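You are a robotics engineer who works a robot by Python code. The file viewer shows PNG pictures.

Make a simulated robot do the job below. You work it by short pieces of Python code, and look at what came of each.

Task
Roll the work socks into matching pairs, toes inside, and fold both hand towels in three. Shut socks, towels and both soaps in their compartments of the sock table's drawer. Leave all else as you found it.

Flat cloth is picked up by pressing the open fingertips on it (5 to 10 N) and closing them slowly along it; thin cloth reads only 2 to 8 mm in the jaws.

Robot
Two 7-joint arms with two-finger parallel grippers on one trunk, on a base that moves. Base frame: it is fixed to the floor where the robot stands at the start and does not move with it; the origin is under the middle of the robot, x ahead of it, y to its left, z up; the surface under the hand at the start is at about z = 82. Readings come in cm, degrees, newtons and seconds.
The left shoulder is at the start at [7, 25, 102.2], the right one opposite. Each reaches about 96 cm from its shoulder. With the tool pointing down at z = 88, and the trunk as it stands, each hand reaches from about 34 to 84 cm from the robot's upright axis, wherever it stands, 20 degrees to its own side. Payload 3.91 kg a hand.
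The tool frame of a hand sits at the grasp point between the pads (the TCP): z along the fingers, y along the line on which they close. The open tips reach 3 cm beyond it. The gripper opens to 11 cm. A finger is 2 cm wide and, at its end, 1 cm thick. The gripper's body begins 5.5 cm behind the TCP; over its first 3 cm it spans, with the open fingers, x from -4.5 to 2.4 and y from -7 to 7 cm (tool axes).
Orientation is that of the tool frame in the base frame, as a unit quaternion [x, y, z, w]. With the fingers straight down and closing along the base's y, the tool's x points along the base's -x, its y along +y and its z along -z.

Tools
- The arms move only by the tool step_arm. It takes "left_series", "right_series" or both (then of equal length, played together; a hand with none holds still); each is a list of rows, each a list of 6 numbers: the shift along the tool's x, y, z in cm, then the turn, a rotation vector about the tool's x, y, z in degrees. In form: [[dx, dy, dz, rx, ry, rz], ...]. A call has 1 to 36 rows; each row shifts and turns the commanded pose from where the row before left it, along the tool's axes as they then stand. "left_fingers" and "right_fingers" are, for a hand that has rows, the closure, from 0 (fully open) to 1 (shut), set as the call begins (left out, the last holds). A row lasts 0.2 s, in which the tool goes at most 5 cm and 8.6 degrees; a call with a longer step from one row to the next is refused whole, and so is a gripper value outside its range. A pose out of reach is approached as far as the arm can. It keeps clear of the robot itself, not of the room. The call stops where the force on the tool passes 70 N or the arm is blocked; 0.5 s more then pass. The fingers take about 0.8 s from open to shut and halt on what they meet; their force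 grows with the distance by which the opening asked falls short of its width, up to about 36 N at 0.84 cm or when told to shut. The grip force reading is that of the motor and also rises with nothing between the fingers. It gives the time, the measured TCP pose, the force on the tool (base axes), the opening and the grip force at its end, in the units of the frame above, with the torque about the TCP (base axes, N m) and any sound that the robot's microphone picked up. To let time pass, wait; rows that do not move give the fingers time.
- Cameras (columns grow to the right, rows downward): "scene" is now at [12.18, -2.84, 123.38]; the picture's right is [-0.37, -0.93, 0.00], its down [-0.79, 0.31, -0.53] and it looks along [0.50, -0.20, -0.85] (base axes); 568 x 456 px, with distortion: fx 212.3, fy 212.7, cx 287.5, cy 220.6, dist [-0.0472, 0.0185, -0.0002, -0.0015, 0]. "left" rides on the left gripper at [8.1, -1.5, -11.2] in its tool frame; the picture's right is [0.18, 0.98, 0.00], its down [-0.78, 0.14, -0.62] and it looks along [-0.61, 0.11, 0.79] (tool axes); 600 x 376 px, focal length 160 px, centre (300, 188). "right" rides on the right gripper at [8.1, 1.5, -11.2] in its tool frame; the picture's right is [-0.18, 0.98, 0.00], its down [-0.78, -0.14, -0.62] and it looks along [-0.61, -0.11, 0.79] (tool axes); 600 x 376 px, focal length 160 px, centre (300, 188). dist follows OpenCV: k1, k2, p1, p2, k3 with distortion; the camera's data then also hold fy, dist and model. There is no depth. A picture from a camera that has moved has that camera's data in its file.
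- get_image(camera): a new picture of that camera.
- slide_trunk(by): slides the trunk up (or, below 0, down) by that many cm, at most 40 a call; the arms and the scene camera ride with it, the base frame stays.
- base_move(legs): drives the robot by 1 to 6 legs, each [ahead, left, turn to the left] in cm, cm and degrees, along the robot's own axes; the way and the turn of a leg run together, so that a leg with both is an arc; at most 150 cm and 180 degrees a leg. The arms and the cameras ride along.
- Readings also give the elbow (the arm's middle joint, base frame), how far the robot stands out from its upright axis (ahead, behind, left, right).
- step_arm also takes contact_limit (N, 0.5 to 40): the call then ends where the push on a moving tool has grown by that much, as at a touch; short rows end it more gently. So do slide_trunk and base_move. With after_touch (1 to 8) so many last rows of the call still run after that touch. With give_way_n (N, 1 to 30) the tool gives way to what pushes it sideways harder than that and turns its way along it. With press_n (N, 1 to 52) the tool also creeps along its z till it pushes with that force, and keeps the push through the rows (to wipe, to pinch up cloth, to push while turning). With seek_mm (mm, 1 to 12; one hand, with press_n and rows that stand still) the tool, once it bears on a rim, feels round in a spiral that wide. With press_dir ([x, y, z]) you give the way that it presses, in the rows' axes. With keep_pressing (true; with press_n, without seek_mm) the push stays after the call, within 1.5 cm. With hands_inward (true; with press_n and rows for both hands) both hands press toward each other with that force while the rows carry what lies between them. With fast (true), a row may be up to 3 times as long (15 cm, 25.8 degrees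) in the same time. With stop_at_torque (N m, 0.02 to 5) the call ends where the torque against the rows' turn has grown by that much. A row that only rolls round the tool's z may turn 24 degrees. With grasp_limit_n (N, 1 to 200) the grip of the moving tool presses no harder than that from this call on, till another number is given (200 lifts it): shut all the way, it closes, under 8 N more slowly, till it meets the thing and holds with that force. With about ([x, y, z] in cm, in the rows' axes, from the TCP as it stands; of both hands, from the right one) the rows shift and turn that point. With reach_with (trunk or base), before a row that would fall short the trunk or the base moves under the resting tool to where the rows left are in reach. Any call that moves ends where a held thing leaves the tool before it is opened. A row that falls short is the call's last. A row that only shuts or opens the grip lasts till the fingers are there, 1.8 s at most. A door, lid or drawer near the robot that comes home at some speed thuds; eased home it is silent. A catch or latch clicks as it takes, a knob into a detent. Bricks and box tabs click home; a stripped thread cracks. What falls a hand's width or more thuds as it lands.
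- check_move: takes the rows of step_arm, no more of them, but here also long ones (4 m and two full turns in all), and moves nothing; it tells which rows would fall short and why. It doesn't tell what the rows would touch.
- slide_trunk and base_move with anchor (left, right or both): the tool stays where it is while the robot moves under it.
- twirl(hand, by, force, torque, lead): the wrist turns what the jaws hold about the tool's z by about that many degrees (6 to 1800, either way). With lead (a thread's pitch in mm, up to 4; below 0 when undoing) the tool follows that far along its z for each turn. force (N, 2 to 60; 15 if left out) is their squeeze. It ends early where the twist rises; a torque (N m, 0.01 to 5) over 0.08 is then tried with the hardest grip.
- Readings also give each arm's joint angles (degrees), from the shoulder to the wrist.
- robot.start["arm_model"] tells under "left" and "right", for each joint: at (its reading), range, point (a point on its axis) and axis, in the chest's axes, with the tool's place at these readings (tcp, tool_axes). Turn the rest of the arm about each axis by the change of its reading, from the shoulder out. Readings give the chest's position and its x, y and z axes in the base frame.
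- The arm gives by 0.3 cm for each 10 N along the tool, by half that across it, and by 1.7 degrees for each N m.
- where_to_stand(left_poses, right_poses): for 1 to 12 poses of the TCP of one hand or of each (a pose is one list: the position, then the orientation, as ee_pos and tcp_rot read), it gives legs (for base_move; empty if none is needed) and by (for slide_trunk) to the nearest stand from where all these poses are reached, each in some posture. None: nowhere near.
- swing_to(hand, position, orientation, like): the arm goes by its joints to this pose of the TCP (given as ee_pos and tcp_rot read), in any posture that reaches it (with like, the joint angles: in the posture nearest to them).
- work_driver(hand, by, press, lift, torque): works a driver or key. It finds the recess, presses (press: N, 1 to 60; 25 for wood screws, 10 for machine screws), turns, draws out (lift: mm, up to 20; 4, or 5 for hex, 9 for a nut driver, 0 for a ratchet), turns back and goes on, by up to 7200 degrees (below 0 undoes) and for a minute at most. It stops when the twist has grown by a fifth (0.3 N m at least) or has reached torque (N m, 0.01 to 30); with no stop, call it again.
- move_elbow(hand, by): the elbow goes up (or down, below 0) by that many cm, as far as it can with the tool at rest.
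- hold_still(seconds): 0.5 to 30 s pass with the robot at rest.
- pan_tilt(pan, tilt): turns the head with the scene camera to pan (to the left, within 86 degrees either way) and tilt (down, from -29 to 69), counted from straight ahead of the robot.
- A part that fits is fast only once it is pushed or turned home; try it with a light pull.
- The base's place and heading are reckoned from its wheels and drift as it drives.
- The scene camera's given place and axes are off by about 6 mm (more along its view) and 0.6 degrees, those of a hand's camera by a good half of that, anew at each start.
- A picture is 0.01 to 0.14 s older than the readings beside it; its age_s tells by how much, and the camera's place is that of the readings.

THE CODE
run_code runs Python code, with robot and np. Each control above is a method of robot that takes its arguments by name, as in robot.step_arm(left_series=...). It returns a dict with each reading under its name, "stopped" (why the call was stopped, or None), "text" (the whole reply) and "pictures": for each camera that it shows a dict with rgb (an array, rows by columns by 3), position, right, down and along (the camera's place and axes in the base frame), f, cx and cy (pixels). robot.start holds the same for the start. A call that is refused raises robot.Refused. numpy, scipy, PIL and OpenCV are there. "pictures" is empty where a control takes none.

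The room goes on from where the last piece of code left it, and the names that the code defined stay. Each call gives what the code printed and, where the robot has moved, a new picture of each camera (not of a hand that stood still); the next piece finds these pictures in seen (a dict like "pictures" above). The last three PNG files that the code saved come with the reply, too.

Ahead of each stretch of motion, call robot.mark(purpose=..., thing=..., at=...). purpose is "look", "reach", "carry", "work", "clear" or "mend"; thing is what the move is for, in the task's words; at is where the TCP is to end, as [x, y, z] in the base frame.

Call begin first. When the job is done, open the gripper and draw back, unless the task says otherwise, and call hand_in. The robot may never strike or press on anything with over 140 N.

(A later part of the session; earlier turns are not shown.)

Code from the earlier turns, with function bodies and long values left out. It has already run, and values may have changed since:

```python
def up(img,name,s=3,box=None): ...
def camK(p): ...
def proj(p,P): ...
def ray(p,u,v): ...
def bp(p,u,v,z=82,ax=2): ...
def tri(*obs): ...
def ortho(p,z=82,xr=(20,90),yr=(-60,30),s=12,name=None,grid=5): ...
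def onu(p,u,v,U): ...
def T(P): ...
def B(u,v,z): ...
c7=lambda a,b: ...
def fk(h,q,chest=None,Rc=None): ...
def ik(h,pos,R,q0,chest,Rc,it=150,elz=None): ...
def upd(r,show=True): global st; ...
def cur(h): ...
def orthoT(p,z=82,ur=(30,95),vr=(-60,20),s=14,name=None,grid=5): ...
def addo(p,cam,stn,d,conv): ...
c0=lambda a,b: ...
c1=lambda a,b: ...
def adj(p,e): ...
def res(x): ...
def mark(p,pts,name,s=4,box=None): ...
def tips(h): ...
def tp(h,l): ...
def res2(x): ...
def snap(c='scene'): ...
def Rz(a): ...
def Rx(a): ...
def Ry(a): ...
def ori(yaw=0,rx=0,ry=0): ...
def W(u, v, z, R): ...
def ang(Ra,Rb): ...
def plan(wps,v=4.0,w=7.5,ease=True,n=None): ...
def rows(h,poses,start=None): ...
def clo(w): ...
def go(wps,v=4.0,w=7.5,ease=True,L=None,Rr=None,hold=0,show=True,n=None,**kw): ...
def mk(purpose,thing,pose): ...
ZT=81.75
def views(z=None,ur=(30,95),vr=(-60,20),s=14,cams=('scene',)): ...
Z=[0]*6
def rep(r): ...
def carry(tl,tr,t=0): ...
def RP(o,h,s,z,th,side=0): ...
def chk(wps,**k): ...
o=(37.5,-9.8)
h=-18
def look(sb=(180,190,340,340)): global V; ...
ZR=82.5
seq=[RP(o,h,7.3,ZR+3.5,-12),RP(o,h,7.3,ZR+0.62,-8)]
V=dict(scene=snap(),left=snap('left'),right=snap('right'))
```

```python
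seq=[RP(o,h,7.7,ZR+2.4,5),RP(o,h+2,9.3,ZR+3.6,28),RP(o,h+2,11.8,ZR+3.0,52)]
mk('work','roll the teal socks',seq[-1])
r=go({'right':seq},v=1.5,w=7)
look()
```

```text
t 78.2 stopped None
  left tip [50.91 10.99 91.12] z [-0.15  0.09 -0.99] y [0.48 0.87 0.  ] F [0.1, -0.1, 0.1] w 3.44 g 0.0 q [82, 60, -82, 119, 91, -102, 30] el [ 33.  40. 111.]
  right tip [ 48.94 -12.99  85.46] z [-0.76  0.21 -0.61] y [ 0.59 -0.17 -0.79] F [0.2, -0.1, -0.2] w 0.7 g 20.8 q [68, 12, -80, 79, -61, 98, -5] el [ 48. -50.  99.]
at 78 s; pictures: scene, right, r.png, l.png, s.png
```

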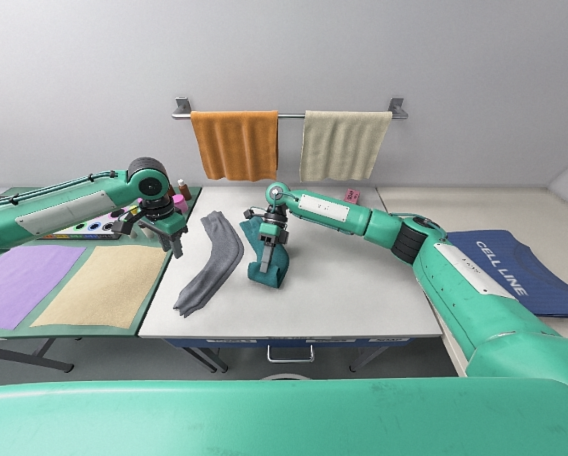

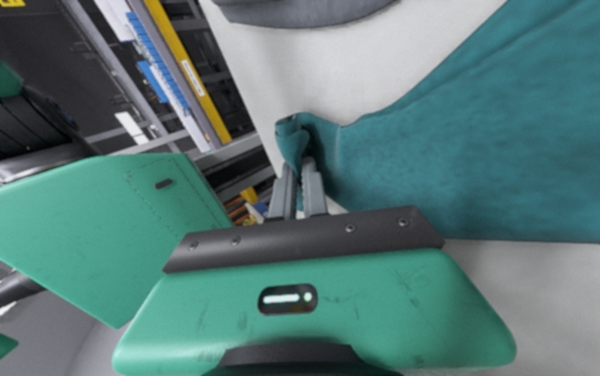

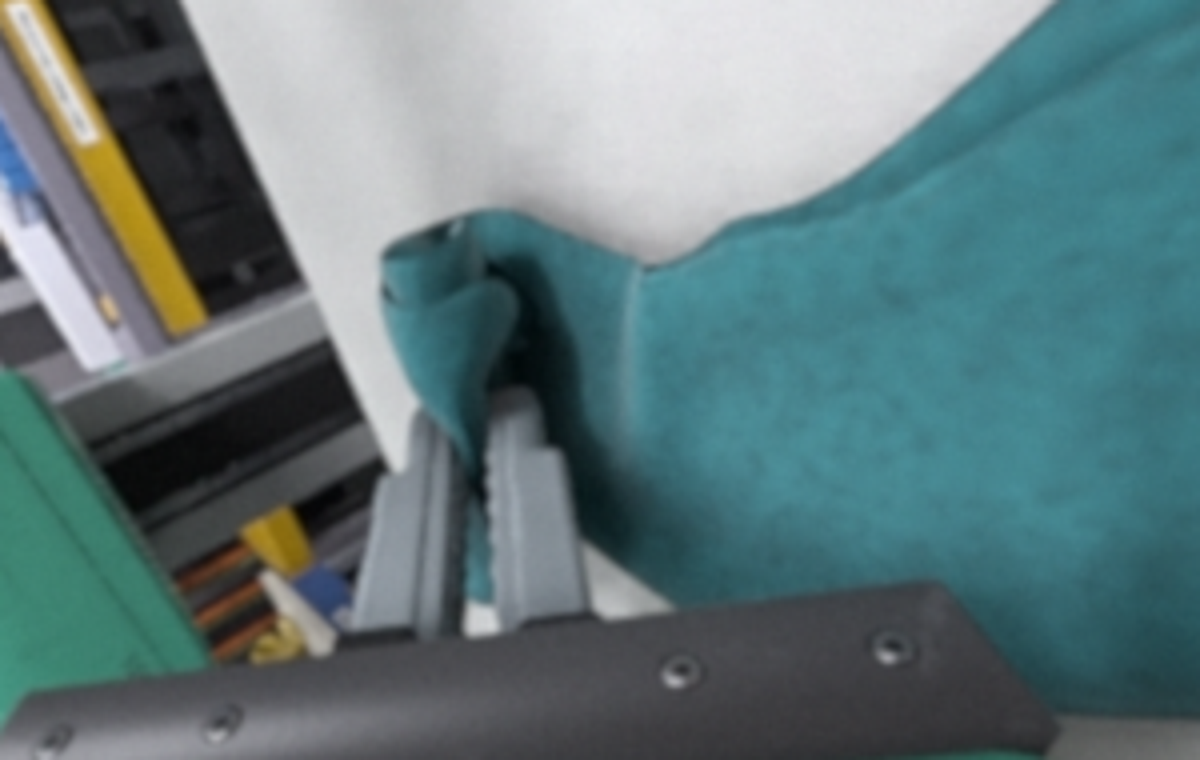

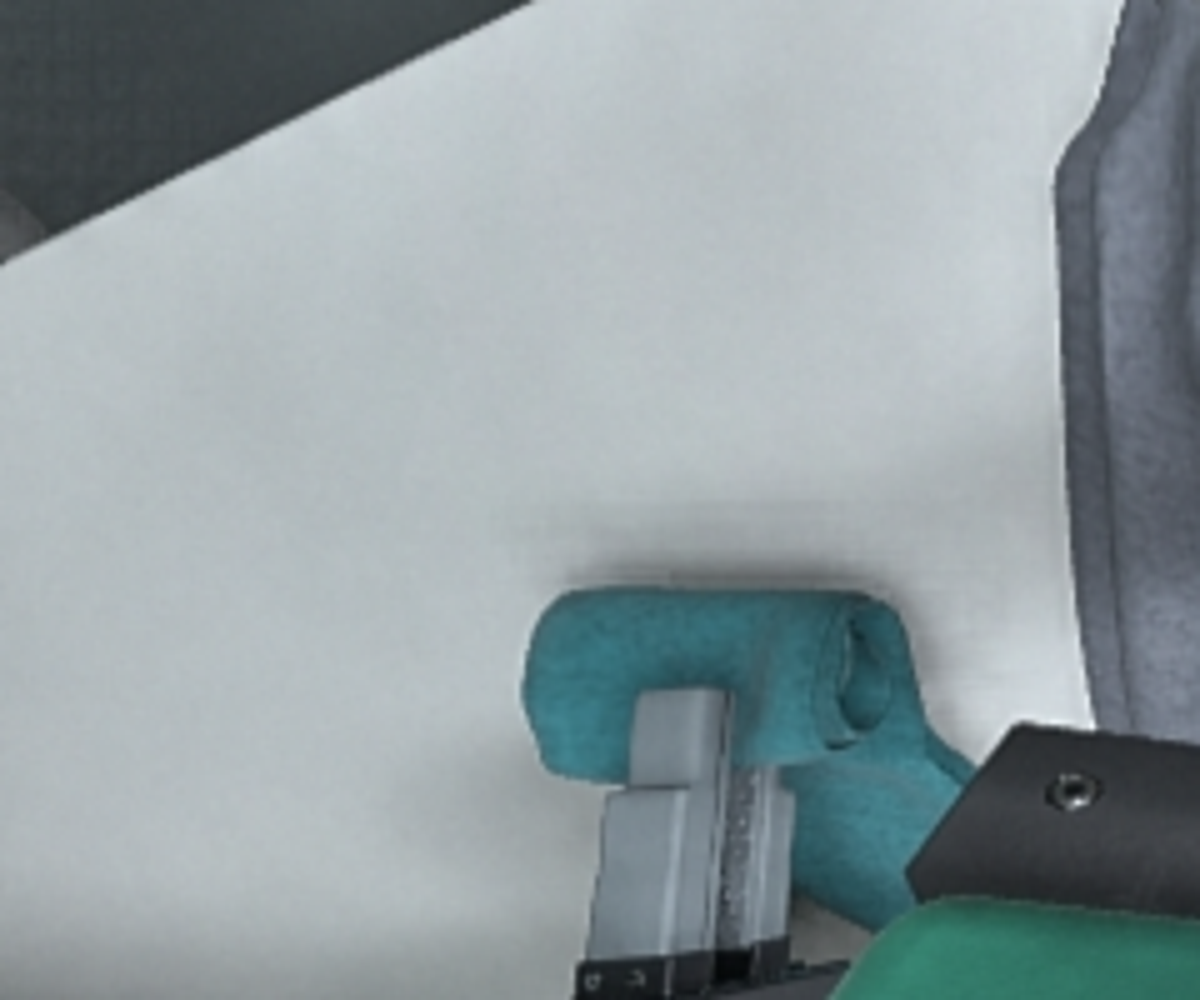

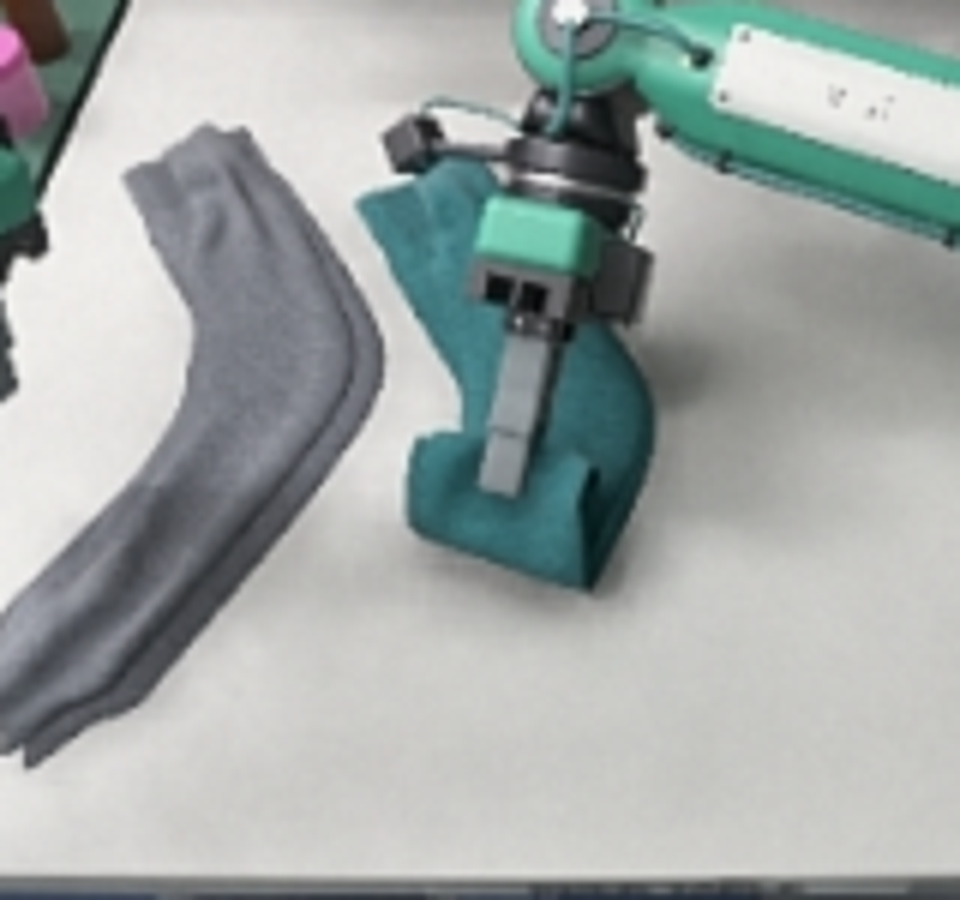

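```python
h=-16
r=go({'right':[RP(o,h,13.3,ZR+2.4,54)]},v=1.2,show=False)
r=upd(robot.step_arm(right_series=[[0,-0.3,-0.2,0,0,0],[0,-0.2,-1.2,0,0,0],[0,0.3,-1.8,0,0,0]],right_fingers=clo(2.0)),False)
seq=[RP(o,h,17,ZR+6.5,40),RP(o,h,14.5,ZR+8,15),RP(o,h,11,ZR+6.5,-8)]
mk('reach','teal roll',seq[-1])
r=go({'right':seq},v=2.5,Rr=6.0)
look(); orthoT(V['left'],ZT+1.8,(38,62),(-25,0),30,'s.png');
```

```text
t 83.3 stopped None
  left tip [50.9  10.98 91.13] z [-0.15  0.09 -0.99] y [0.48 0.87 0.  ] F [0.0, -0.4, 0.3] w 3.44 g 0.1 q [82, 59, -82, 119, 91, -102, 30] el [ 33.  40. 111.]
  right tip [ 48.01 -12.83  89.08] z [ 0.14 -0.03 -0.99] y [ 0.95 -0.28  0.14] F [0.2, 0.2, 0.1] w 6.02 g 0.1 q [88, 10, -93, 112, -101, 92, 29] el [ 51. -49. 112.]
at 83 s; pictures: scene, right, r.png, l.png, s.png
```

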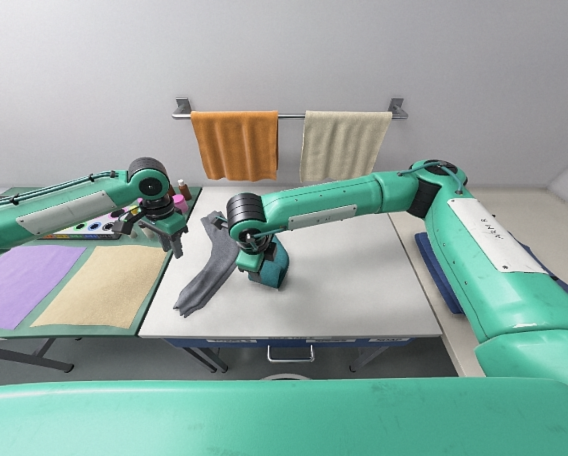

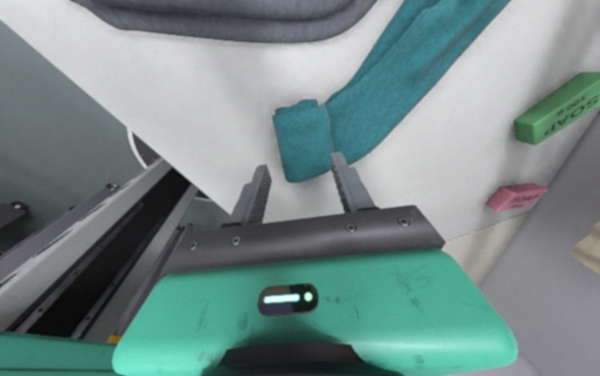

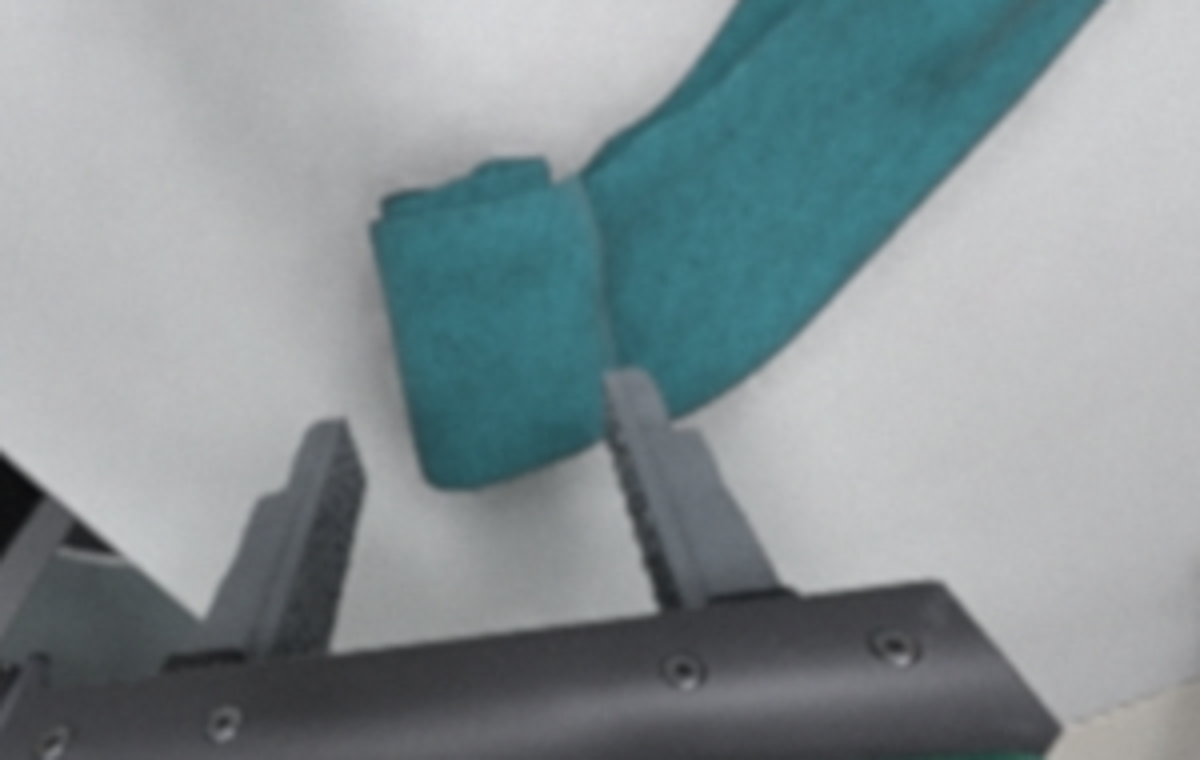

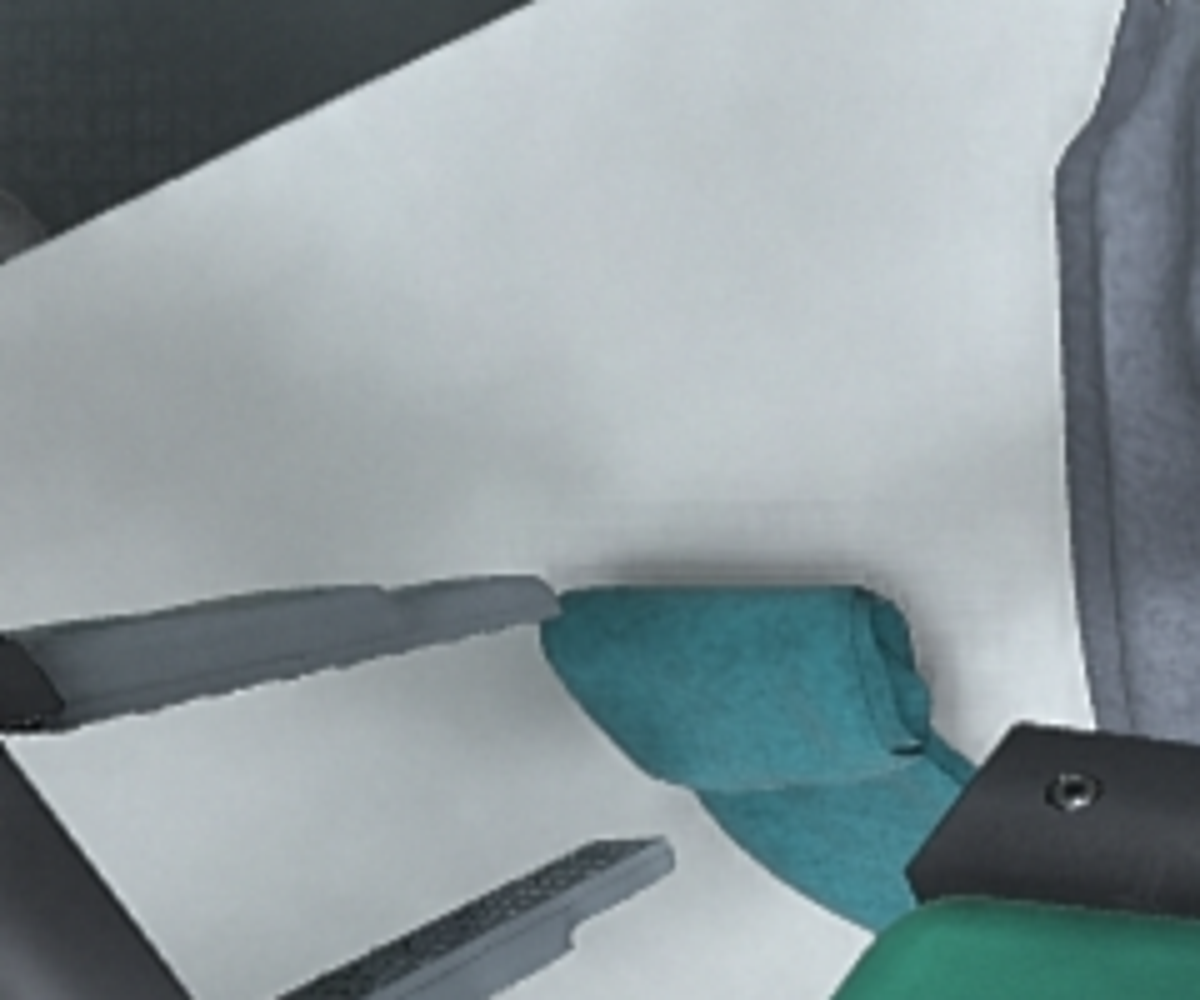

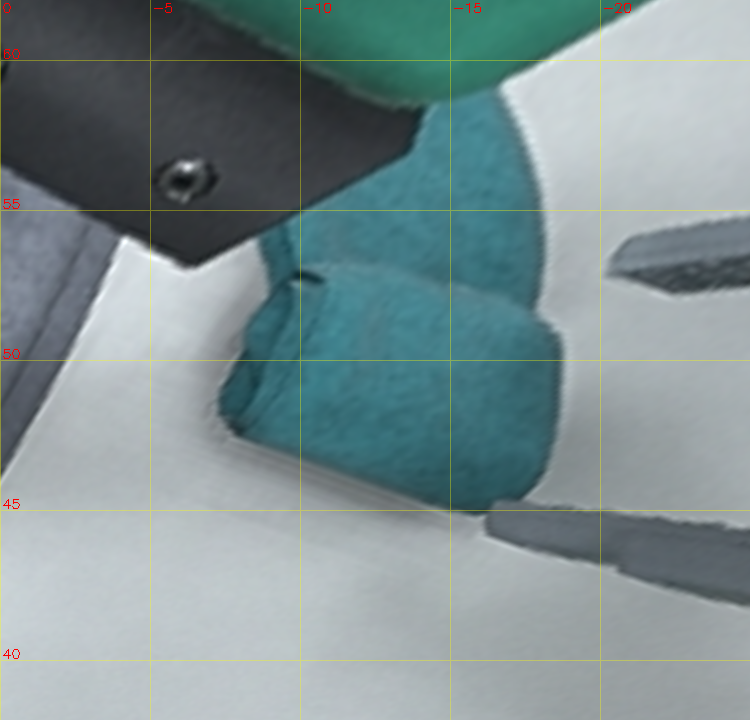

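```python
o=(46.1,-12.3);h=-17
seq=[RP(o,h,1.6,ZR+3.6,-12),RP(o,h,1.6,ZR+0.9,-12)]
mk('reach','teal roll',seq[-1])
r=go({'right':seq},v=2,Rr=5.0)
a=snap('left')
mk('work','roll the teal socks',seq[-1])
r=upd(robot.step_arm(right_series=[Z]*2,right_fingers=clo(2.9)),False)
r=upd(robot.step_arm(right_series=[Z]*2,right_fingers=1))
look(); up(a['rgb'],'s.png',5,(0,50,240,250))
```

```text
t 84.7 stopped None
  left tip [50.9  10.98 91.13] z [-0.15  0.09 -0.99] y [0.48 0.87 0.  ] F [-0.2, -0.3, 0.2] w 3.44 g 0.1 q [82, 59, -82, 119, 91, -102, 30] el [ 33.  40. 111.]
  right tip [ 47.66 -12.81  83.4 ] z [ 0.19 -0.06 -0.98] y [ 0.94 -0.28  0.2 ] F [0.2, 0.2, 0.7] w 4.92 g 0.0 q [84, 8, -99, 112, -109, 90, 33] el [ 51. -47. 110.]
t 88.3 stopped None
  left tip [50.9  10.98 91.13] z [-0.15  0.09 -0.99] y [0.48 0.87 0.  ] F [-0.1, -0.3, 0.4] w 3.44 g 0.1 q [82, 59, -82, 119, 91, -102, 30] el [ 33.  40. 111.]
  right tip [ 47.55 -12.77  83.45] z [ 0.19 -0.07 -0.98] y [ 0.94 -0.28  0.2 ] F [0.7, 0.3, 2.5] w 0.93 g 16.4 q [84, 8, -99, 112, -109, 90, 33] el [ 51. -47. 110.]
at 88 s; pictures: scene, right, r.png, l.png, s.png
```

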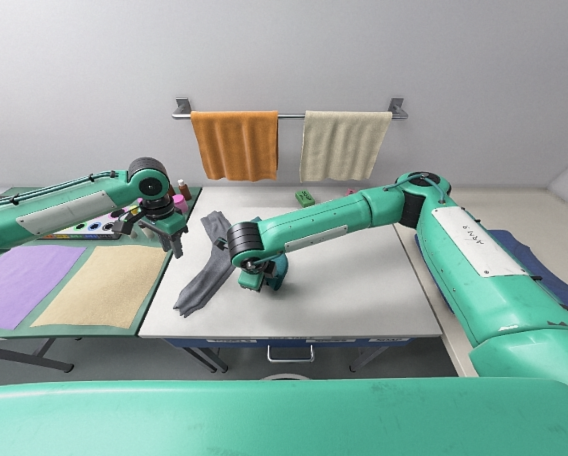

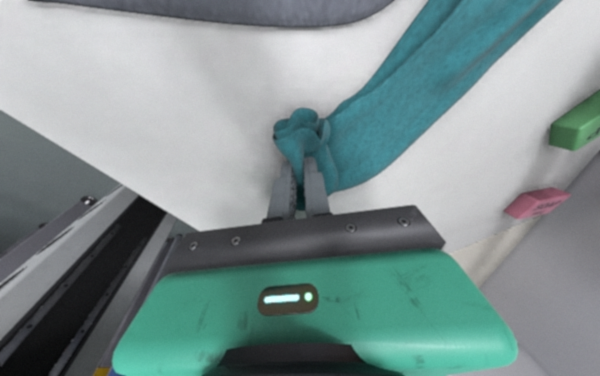

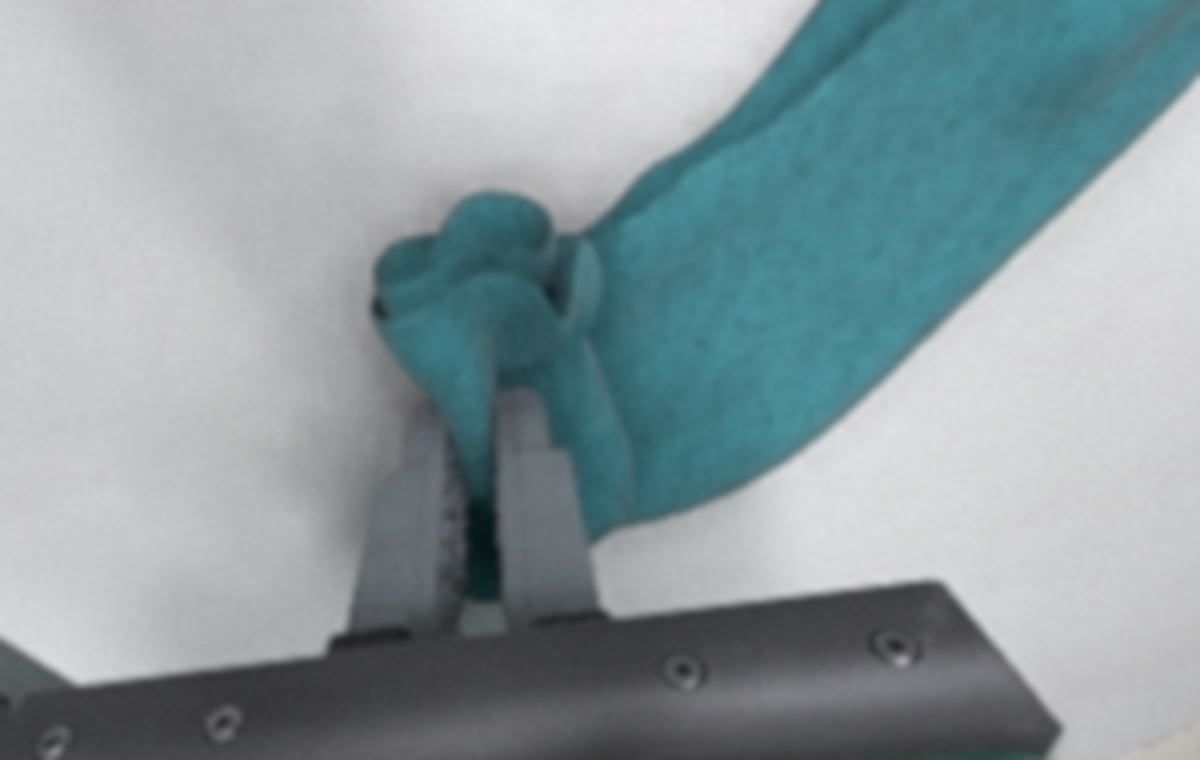

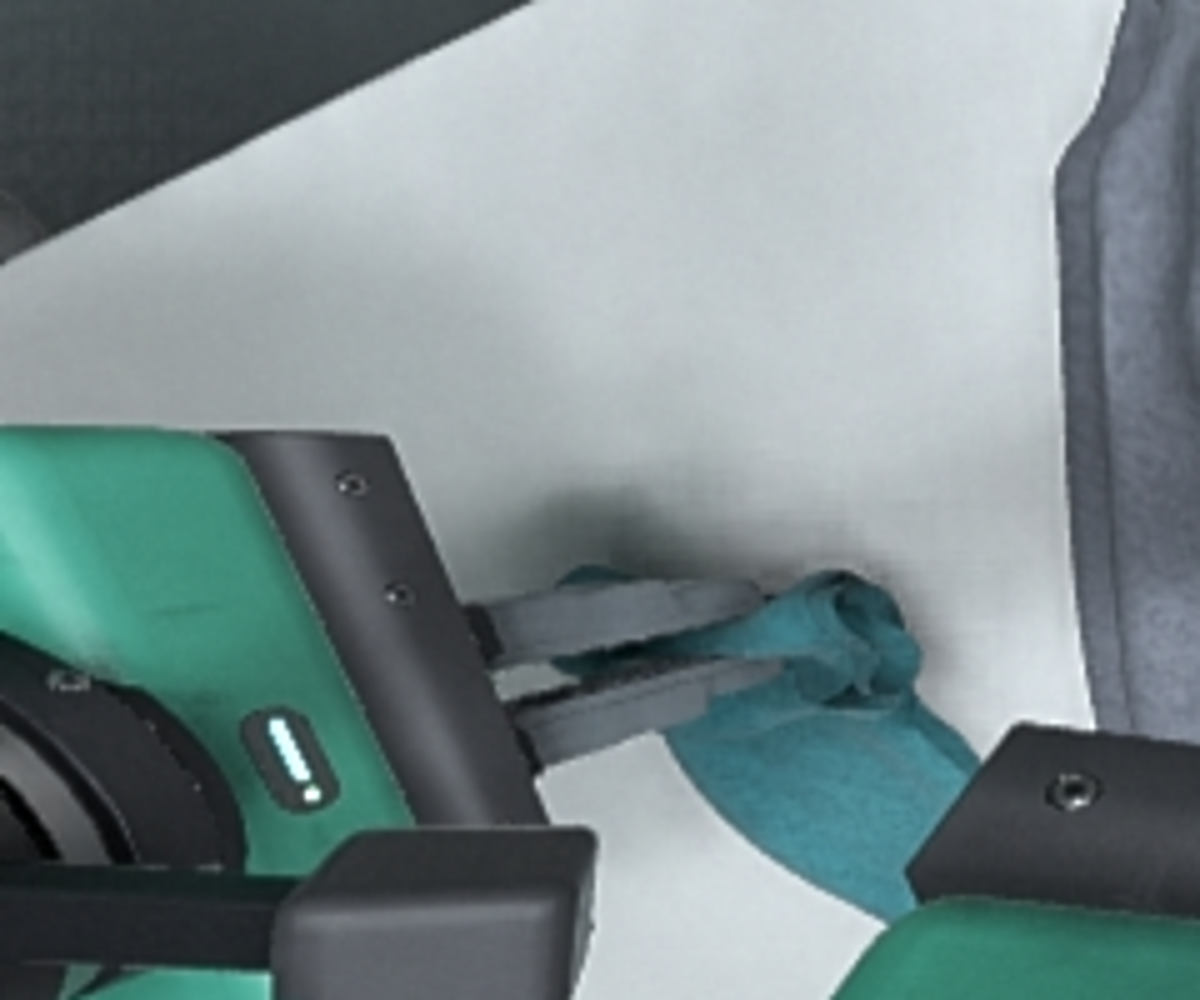

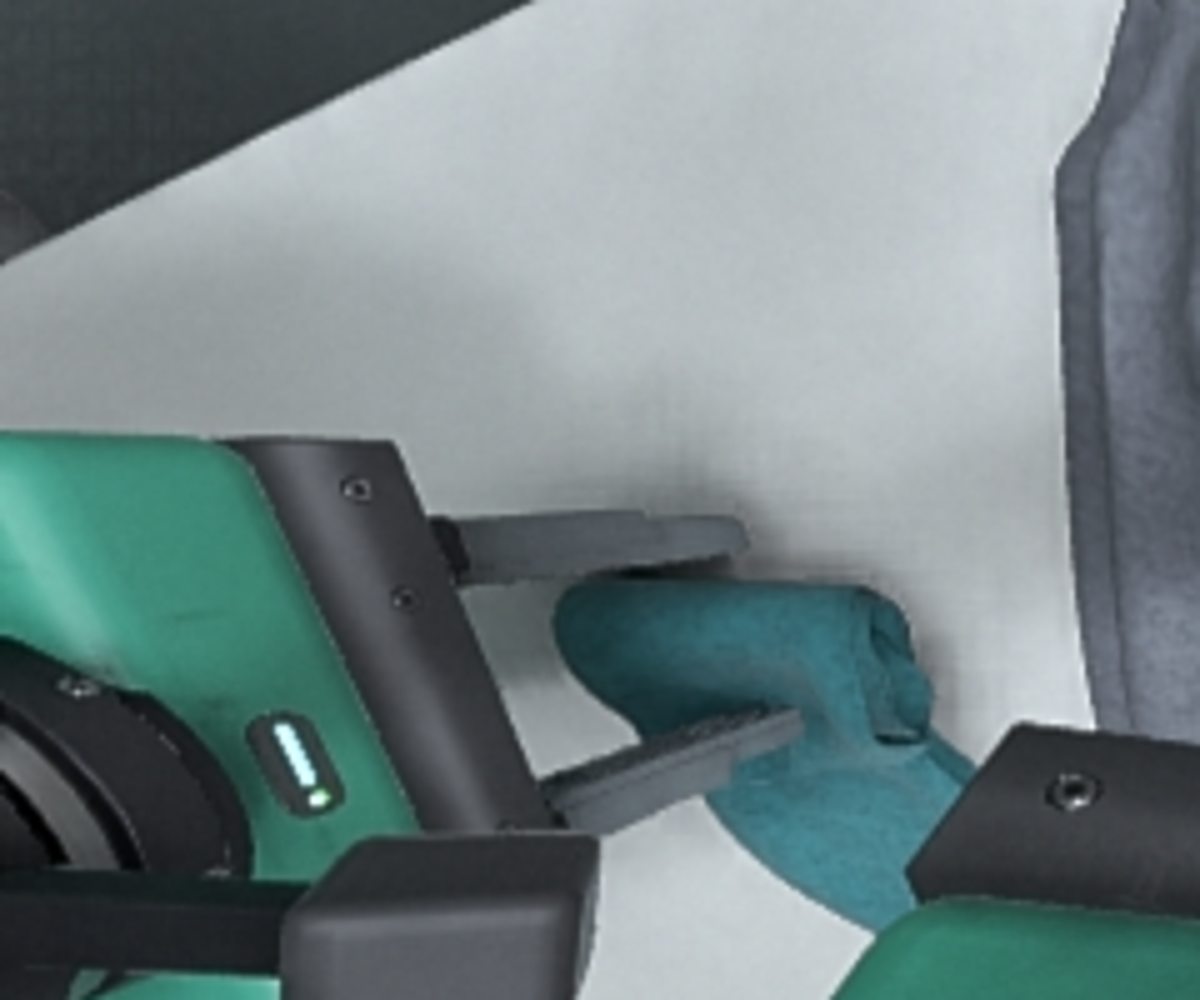

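```python
def RQ(u,v,z,h,th): return W(u,v,ZR+z,ori(h-90,th))
seq=[RQ(47.9,-12.9,2.8,-14,2),RQ(49.6,-13.3,4.2,-2,28),RQ(52.0,-13.2,3.8,10,50),RQ(53.2,-13.0,3.1,13,56)]
mk('work','roll the teal socks',seq[-1])
r=go({'right':seq},v=1.5,w=7)
look()
```

```text
t 91.3 stopped None
  left tip [50.9  10.98 91.13] z [-0.15  0.09 -0.99] y [0.48 0.87 0.  ] F [-0.5, -0.4, 0.2] w 3.44 g 0.0 q [82, 59, -82, 119, 91, -102, 30] el [ 33.  40. 111.]
  right tip [ 53.3  -12.93  85.52] z [-0.81 -0.18 -0.56] y [ 0.55  0.13 -0.83] F [0.5, 0.4, -0.1] w 0.89 g 14.6 q [81, -5, -102, 52, -50, 115, -41] el [ 50. -39. 108.]
at 91 s; pictures: scene, right, r.png, l.png, s.png
```

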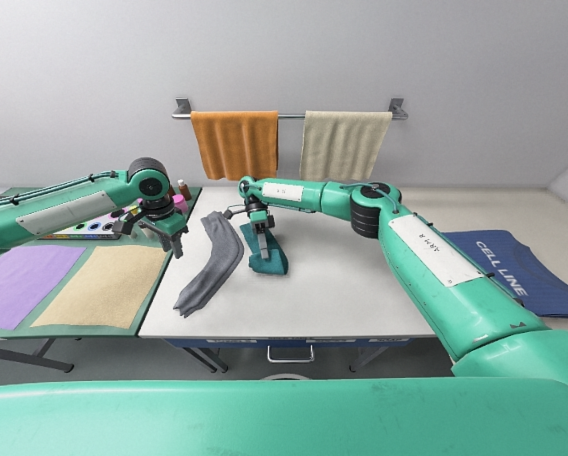

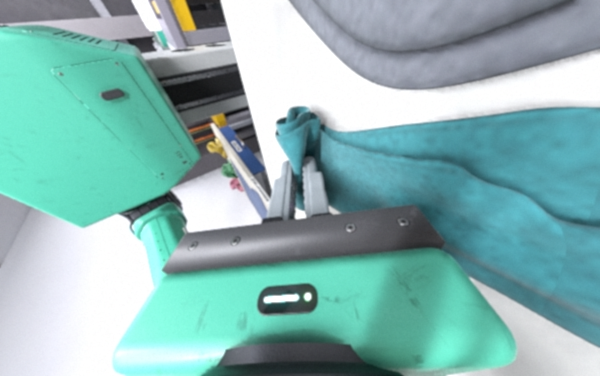

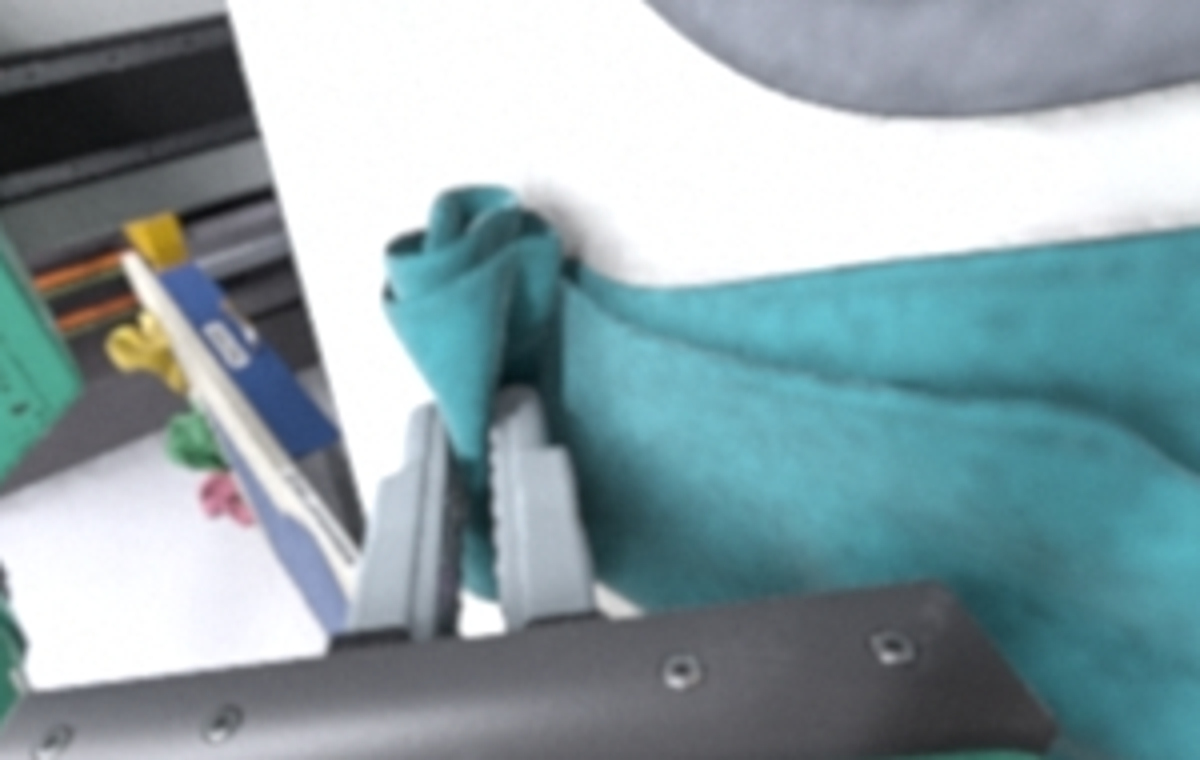

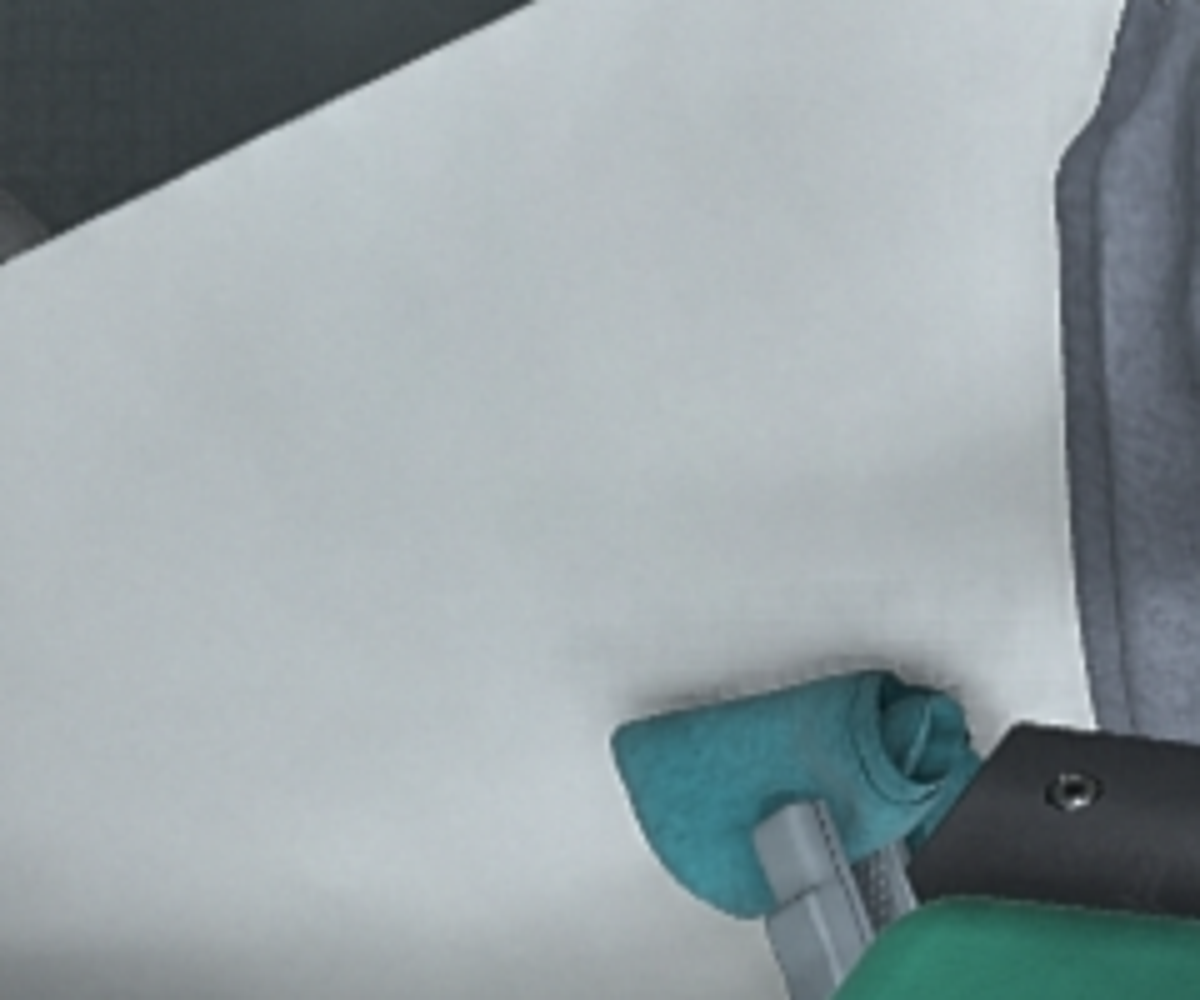

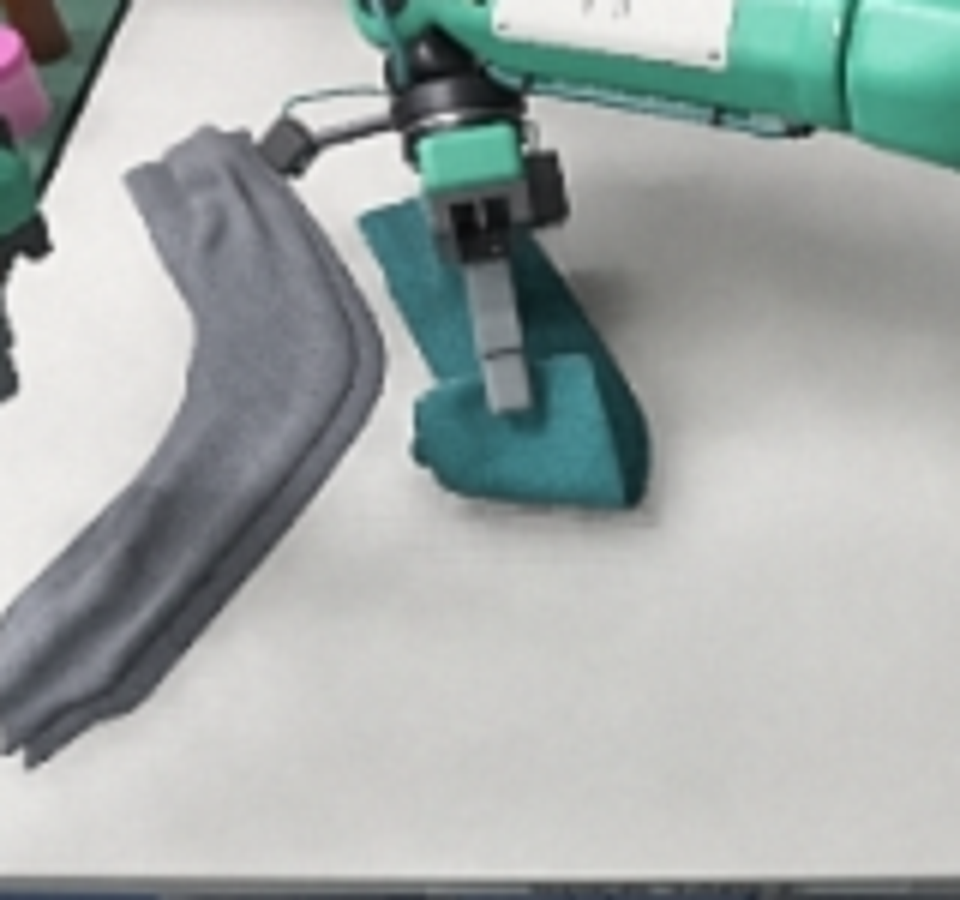

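```python
r=go({'right':[RQ(54.0,-12.8,2.7,13,52)]},v=1.2,show=False)
r=go({'right':[RQ(54.3,-12.7,3.1,13,51),RQ(55.5,-12.5,4.0,13,46),RQ(56.8,-12.2,5.2,13,40)]},v=1.5,Rr=2.2,ease=False,show=False)
seq=[RQ(57,-12.2,7.3,12,30),RQ(55,-12.6,8.6,10,10),RQ(52,-13,7.3,8,-10)]
mk('reach','teal roll',seq[-1])
r=go({'right':seq},v=2.5,Rr=6.0)
look(); orthoT(V['right'],ZT+1.8,(42,76),(-25,0),26,'s.png');
```

```text
t 95.0 stopped None
  left tip [50.9  10.98 91.13] z [-0.15  0.09 -0.99] y [0.48 0.87 0.  ] F [-0.4, -0.2, 0.1] w 3.44 g 0.1 q [82, 59, -82, 119, 91, -102, 30] el [ 33.  40. 111.]
  right tip [ 52.   -13.05  89.81] z [ 0.17  0.02 -0.98] y [0.98 0.13 0.17] F [-0.1, 0.2, 0.3] w 5.99 g 0.1 q [106, 9, -109, 110, -91, 70, 2] el [ 49. -48. 124.]
at 95 s; pictures: scene, right, r.png, l.png, s.png
```

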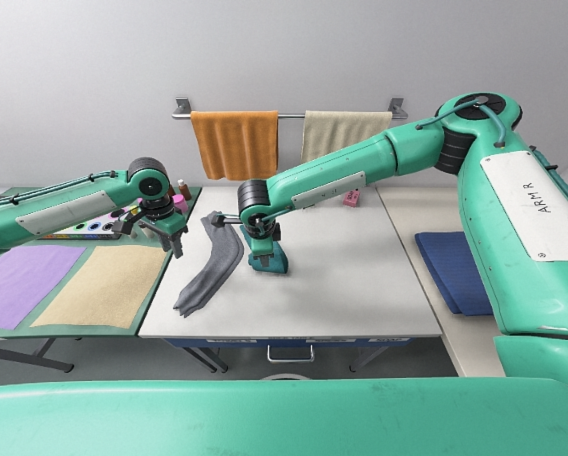

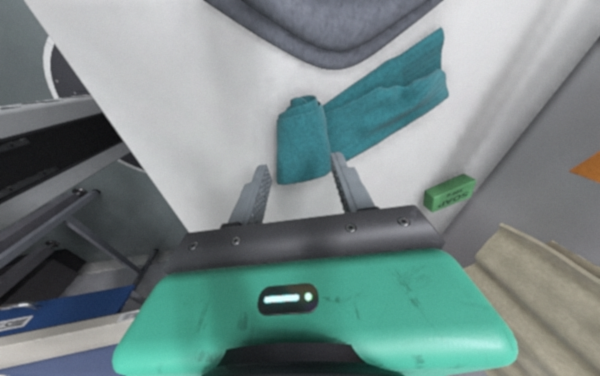

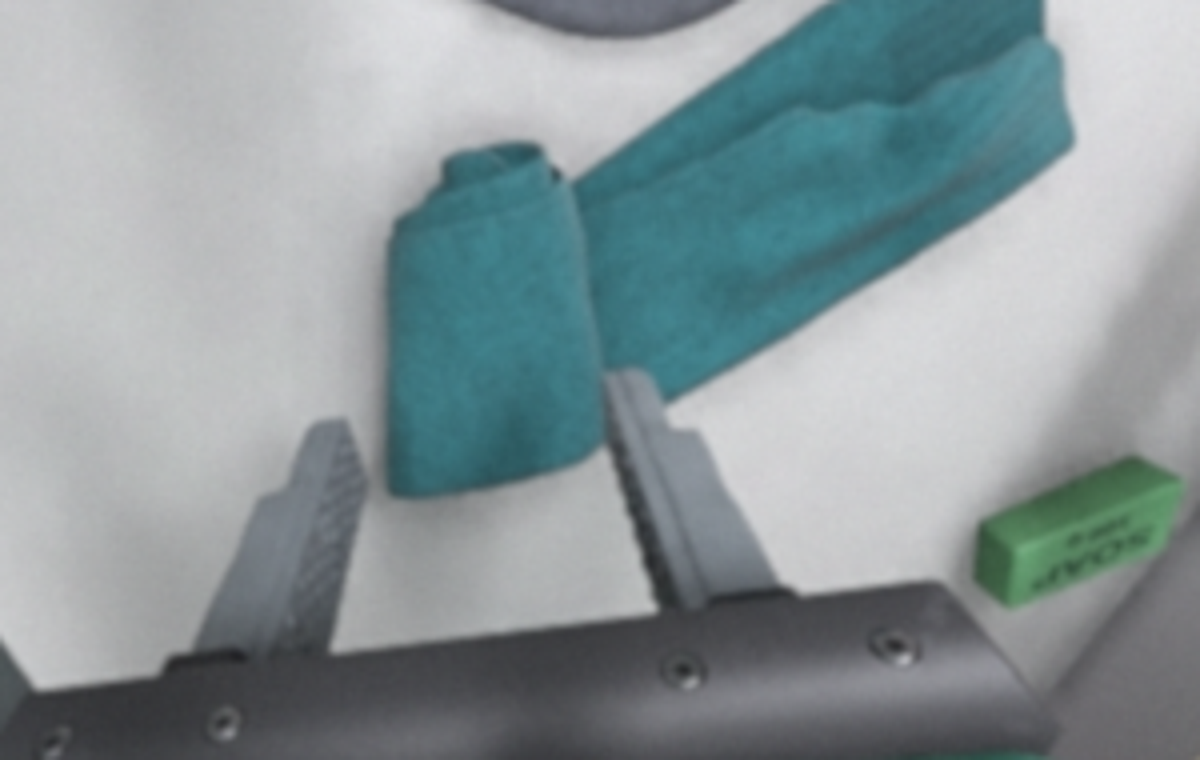

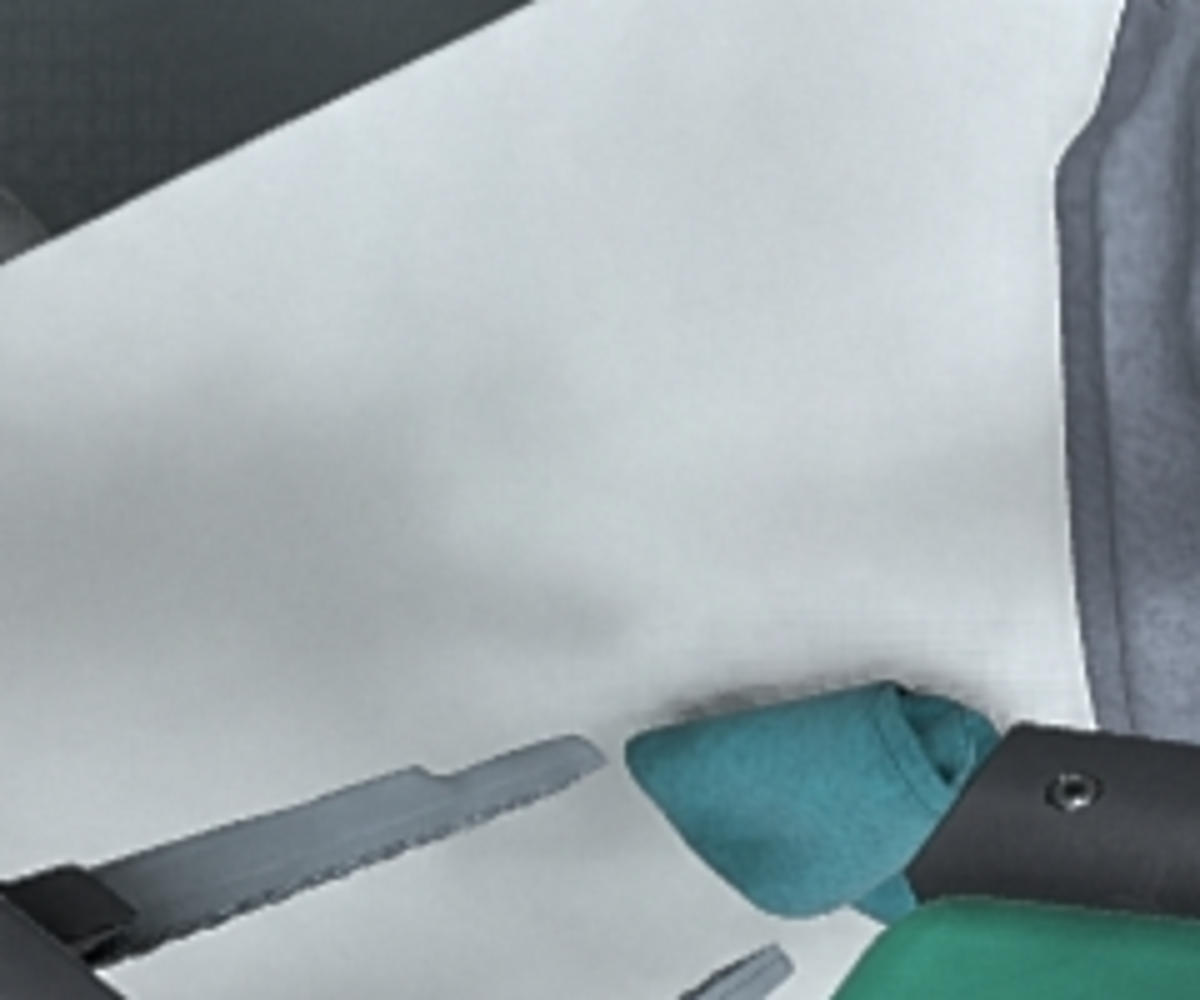

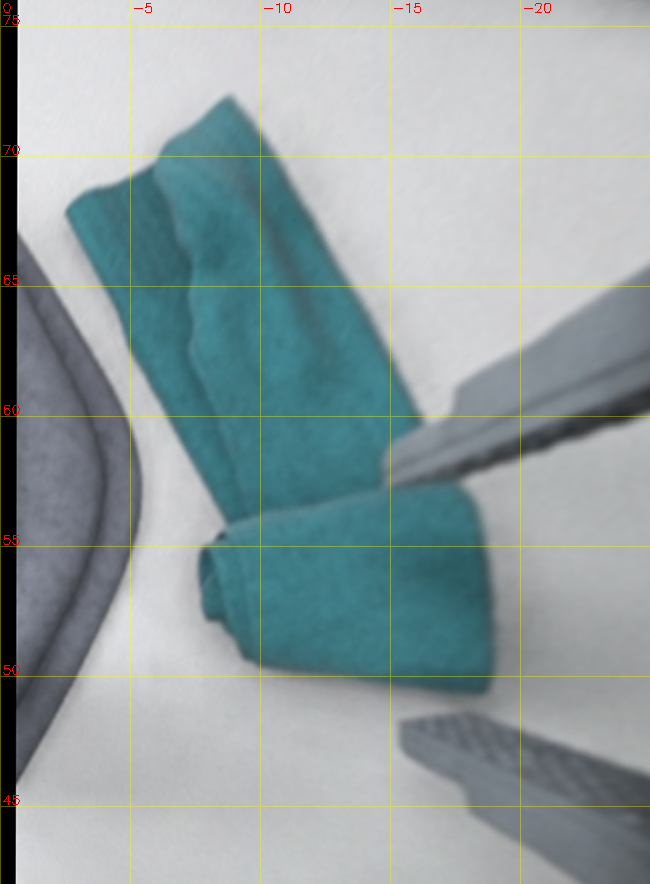

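```python
seq=[RQ(51.7,-13.6,3.8,2,-12),RQ(51.7,-13.6,1.0,0,-12)]
mk('reach','teal roll',seq[-1])
r=go({'right':seq},v=2,Rr=5.4)
mk('work','roll the teal socks',seq[-1])
r=upd(robot.step_arm(right_series=[Z]*2,right_fingers=clo(3.2)),False)
r=upd(robot.step_arm(right_series=[Z]*2,right_fingers=1))
look()
seq=[RQ(50,-14.2,2.2,4,-8),RQ(44.5,-16.2,3.4,12,2),RQ(45,-16.2,4.6,17,24),RQ(48.0,-15.1,4.3,21,46),RQ(50.0,-14.3,3.2,23,54)]
chk({'right':seq},v=2.2);
```

```text
t 96.3 stopped None
  left tip [50.88 11.   91.12] z [-0.15  0.09 -0.99] y [0.48 0.87 0.  ] F [-0.3, -0.1, 0.0] w 3.44 g 0.0 q [82, 60, -82, 119, 92, -102, 30] el [ 33.  40. 111.]
  right tip [ 51.74 -13.52  83.53] z [ 0.21  0.   -0.98] y [0.98 0.   0.21] F [0.3, 0.6, 3.1] w 5.4 g 0.1 q [102, 7, -115, 110, -100, 66, 15] el [ 50. -47. 121.]
t 100.0 stopped None
  left tip [50.88 10.98 91.15] z [-0.15  0.09 -0.99] y [0.48 0.87 0.  ] F [-0.3, -0.2, -0.2] w 3.44 g 0.0 q [82, 59, -82, 118, 92, -102, 30] el [ 33.  40. 111.]
  right tip [ 51.77 -13.53  83.7 ] z [ 0.21 -0.   -0.98] y [0.98 0.01 0.21] F [-0.2, -0.7, 7.2] w 0.93 g 16.5 q [102, 7, -115, 110, -99, 67, 14] el [ 50. -47. 121.]
12 rows: every row is in reach
at 100 s; pictures: scene, right, r.png, l.png, s.png
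```

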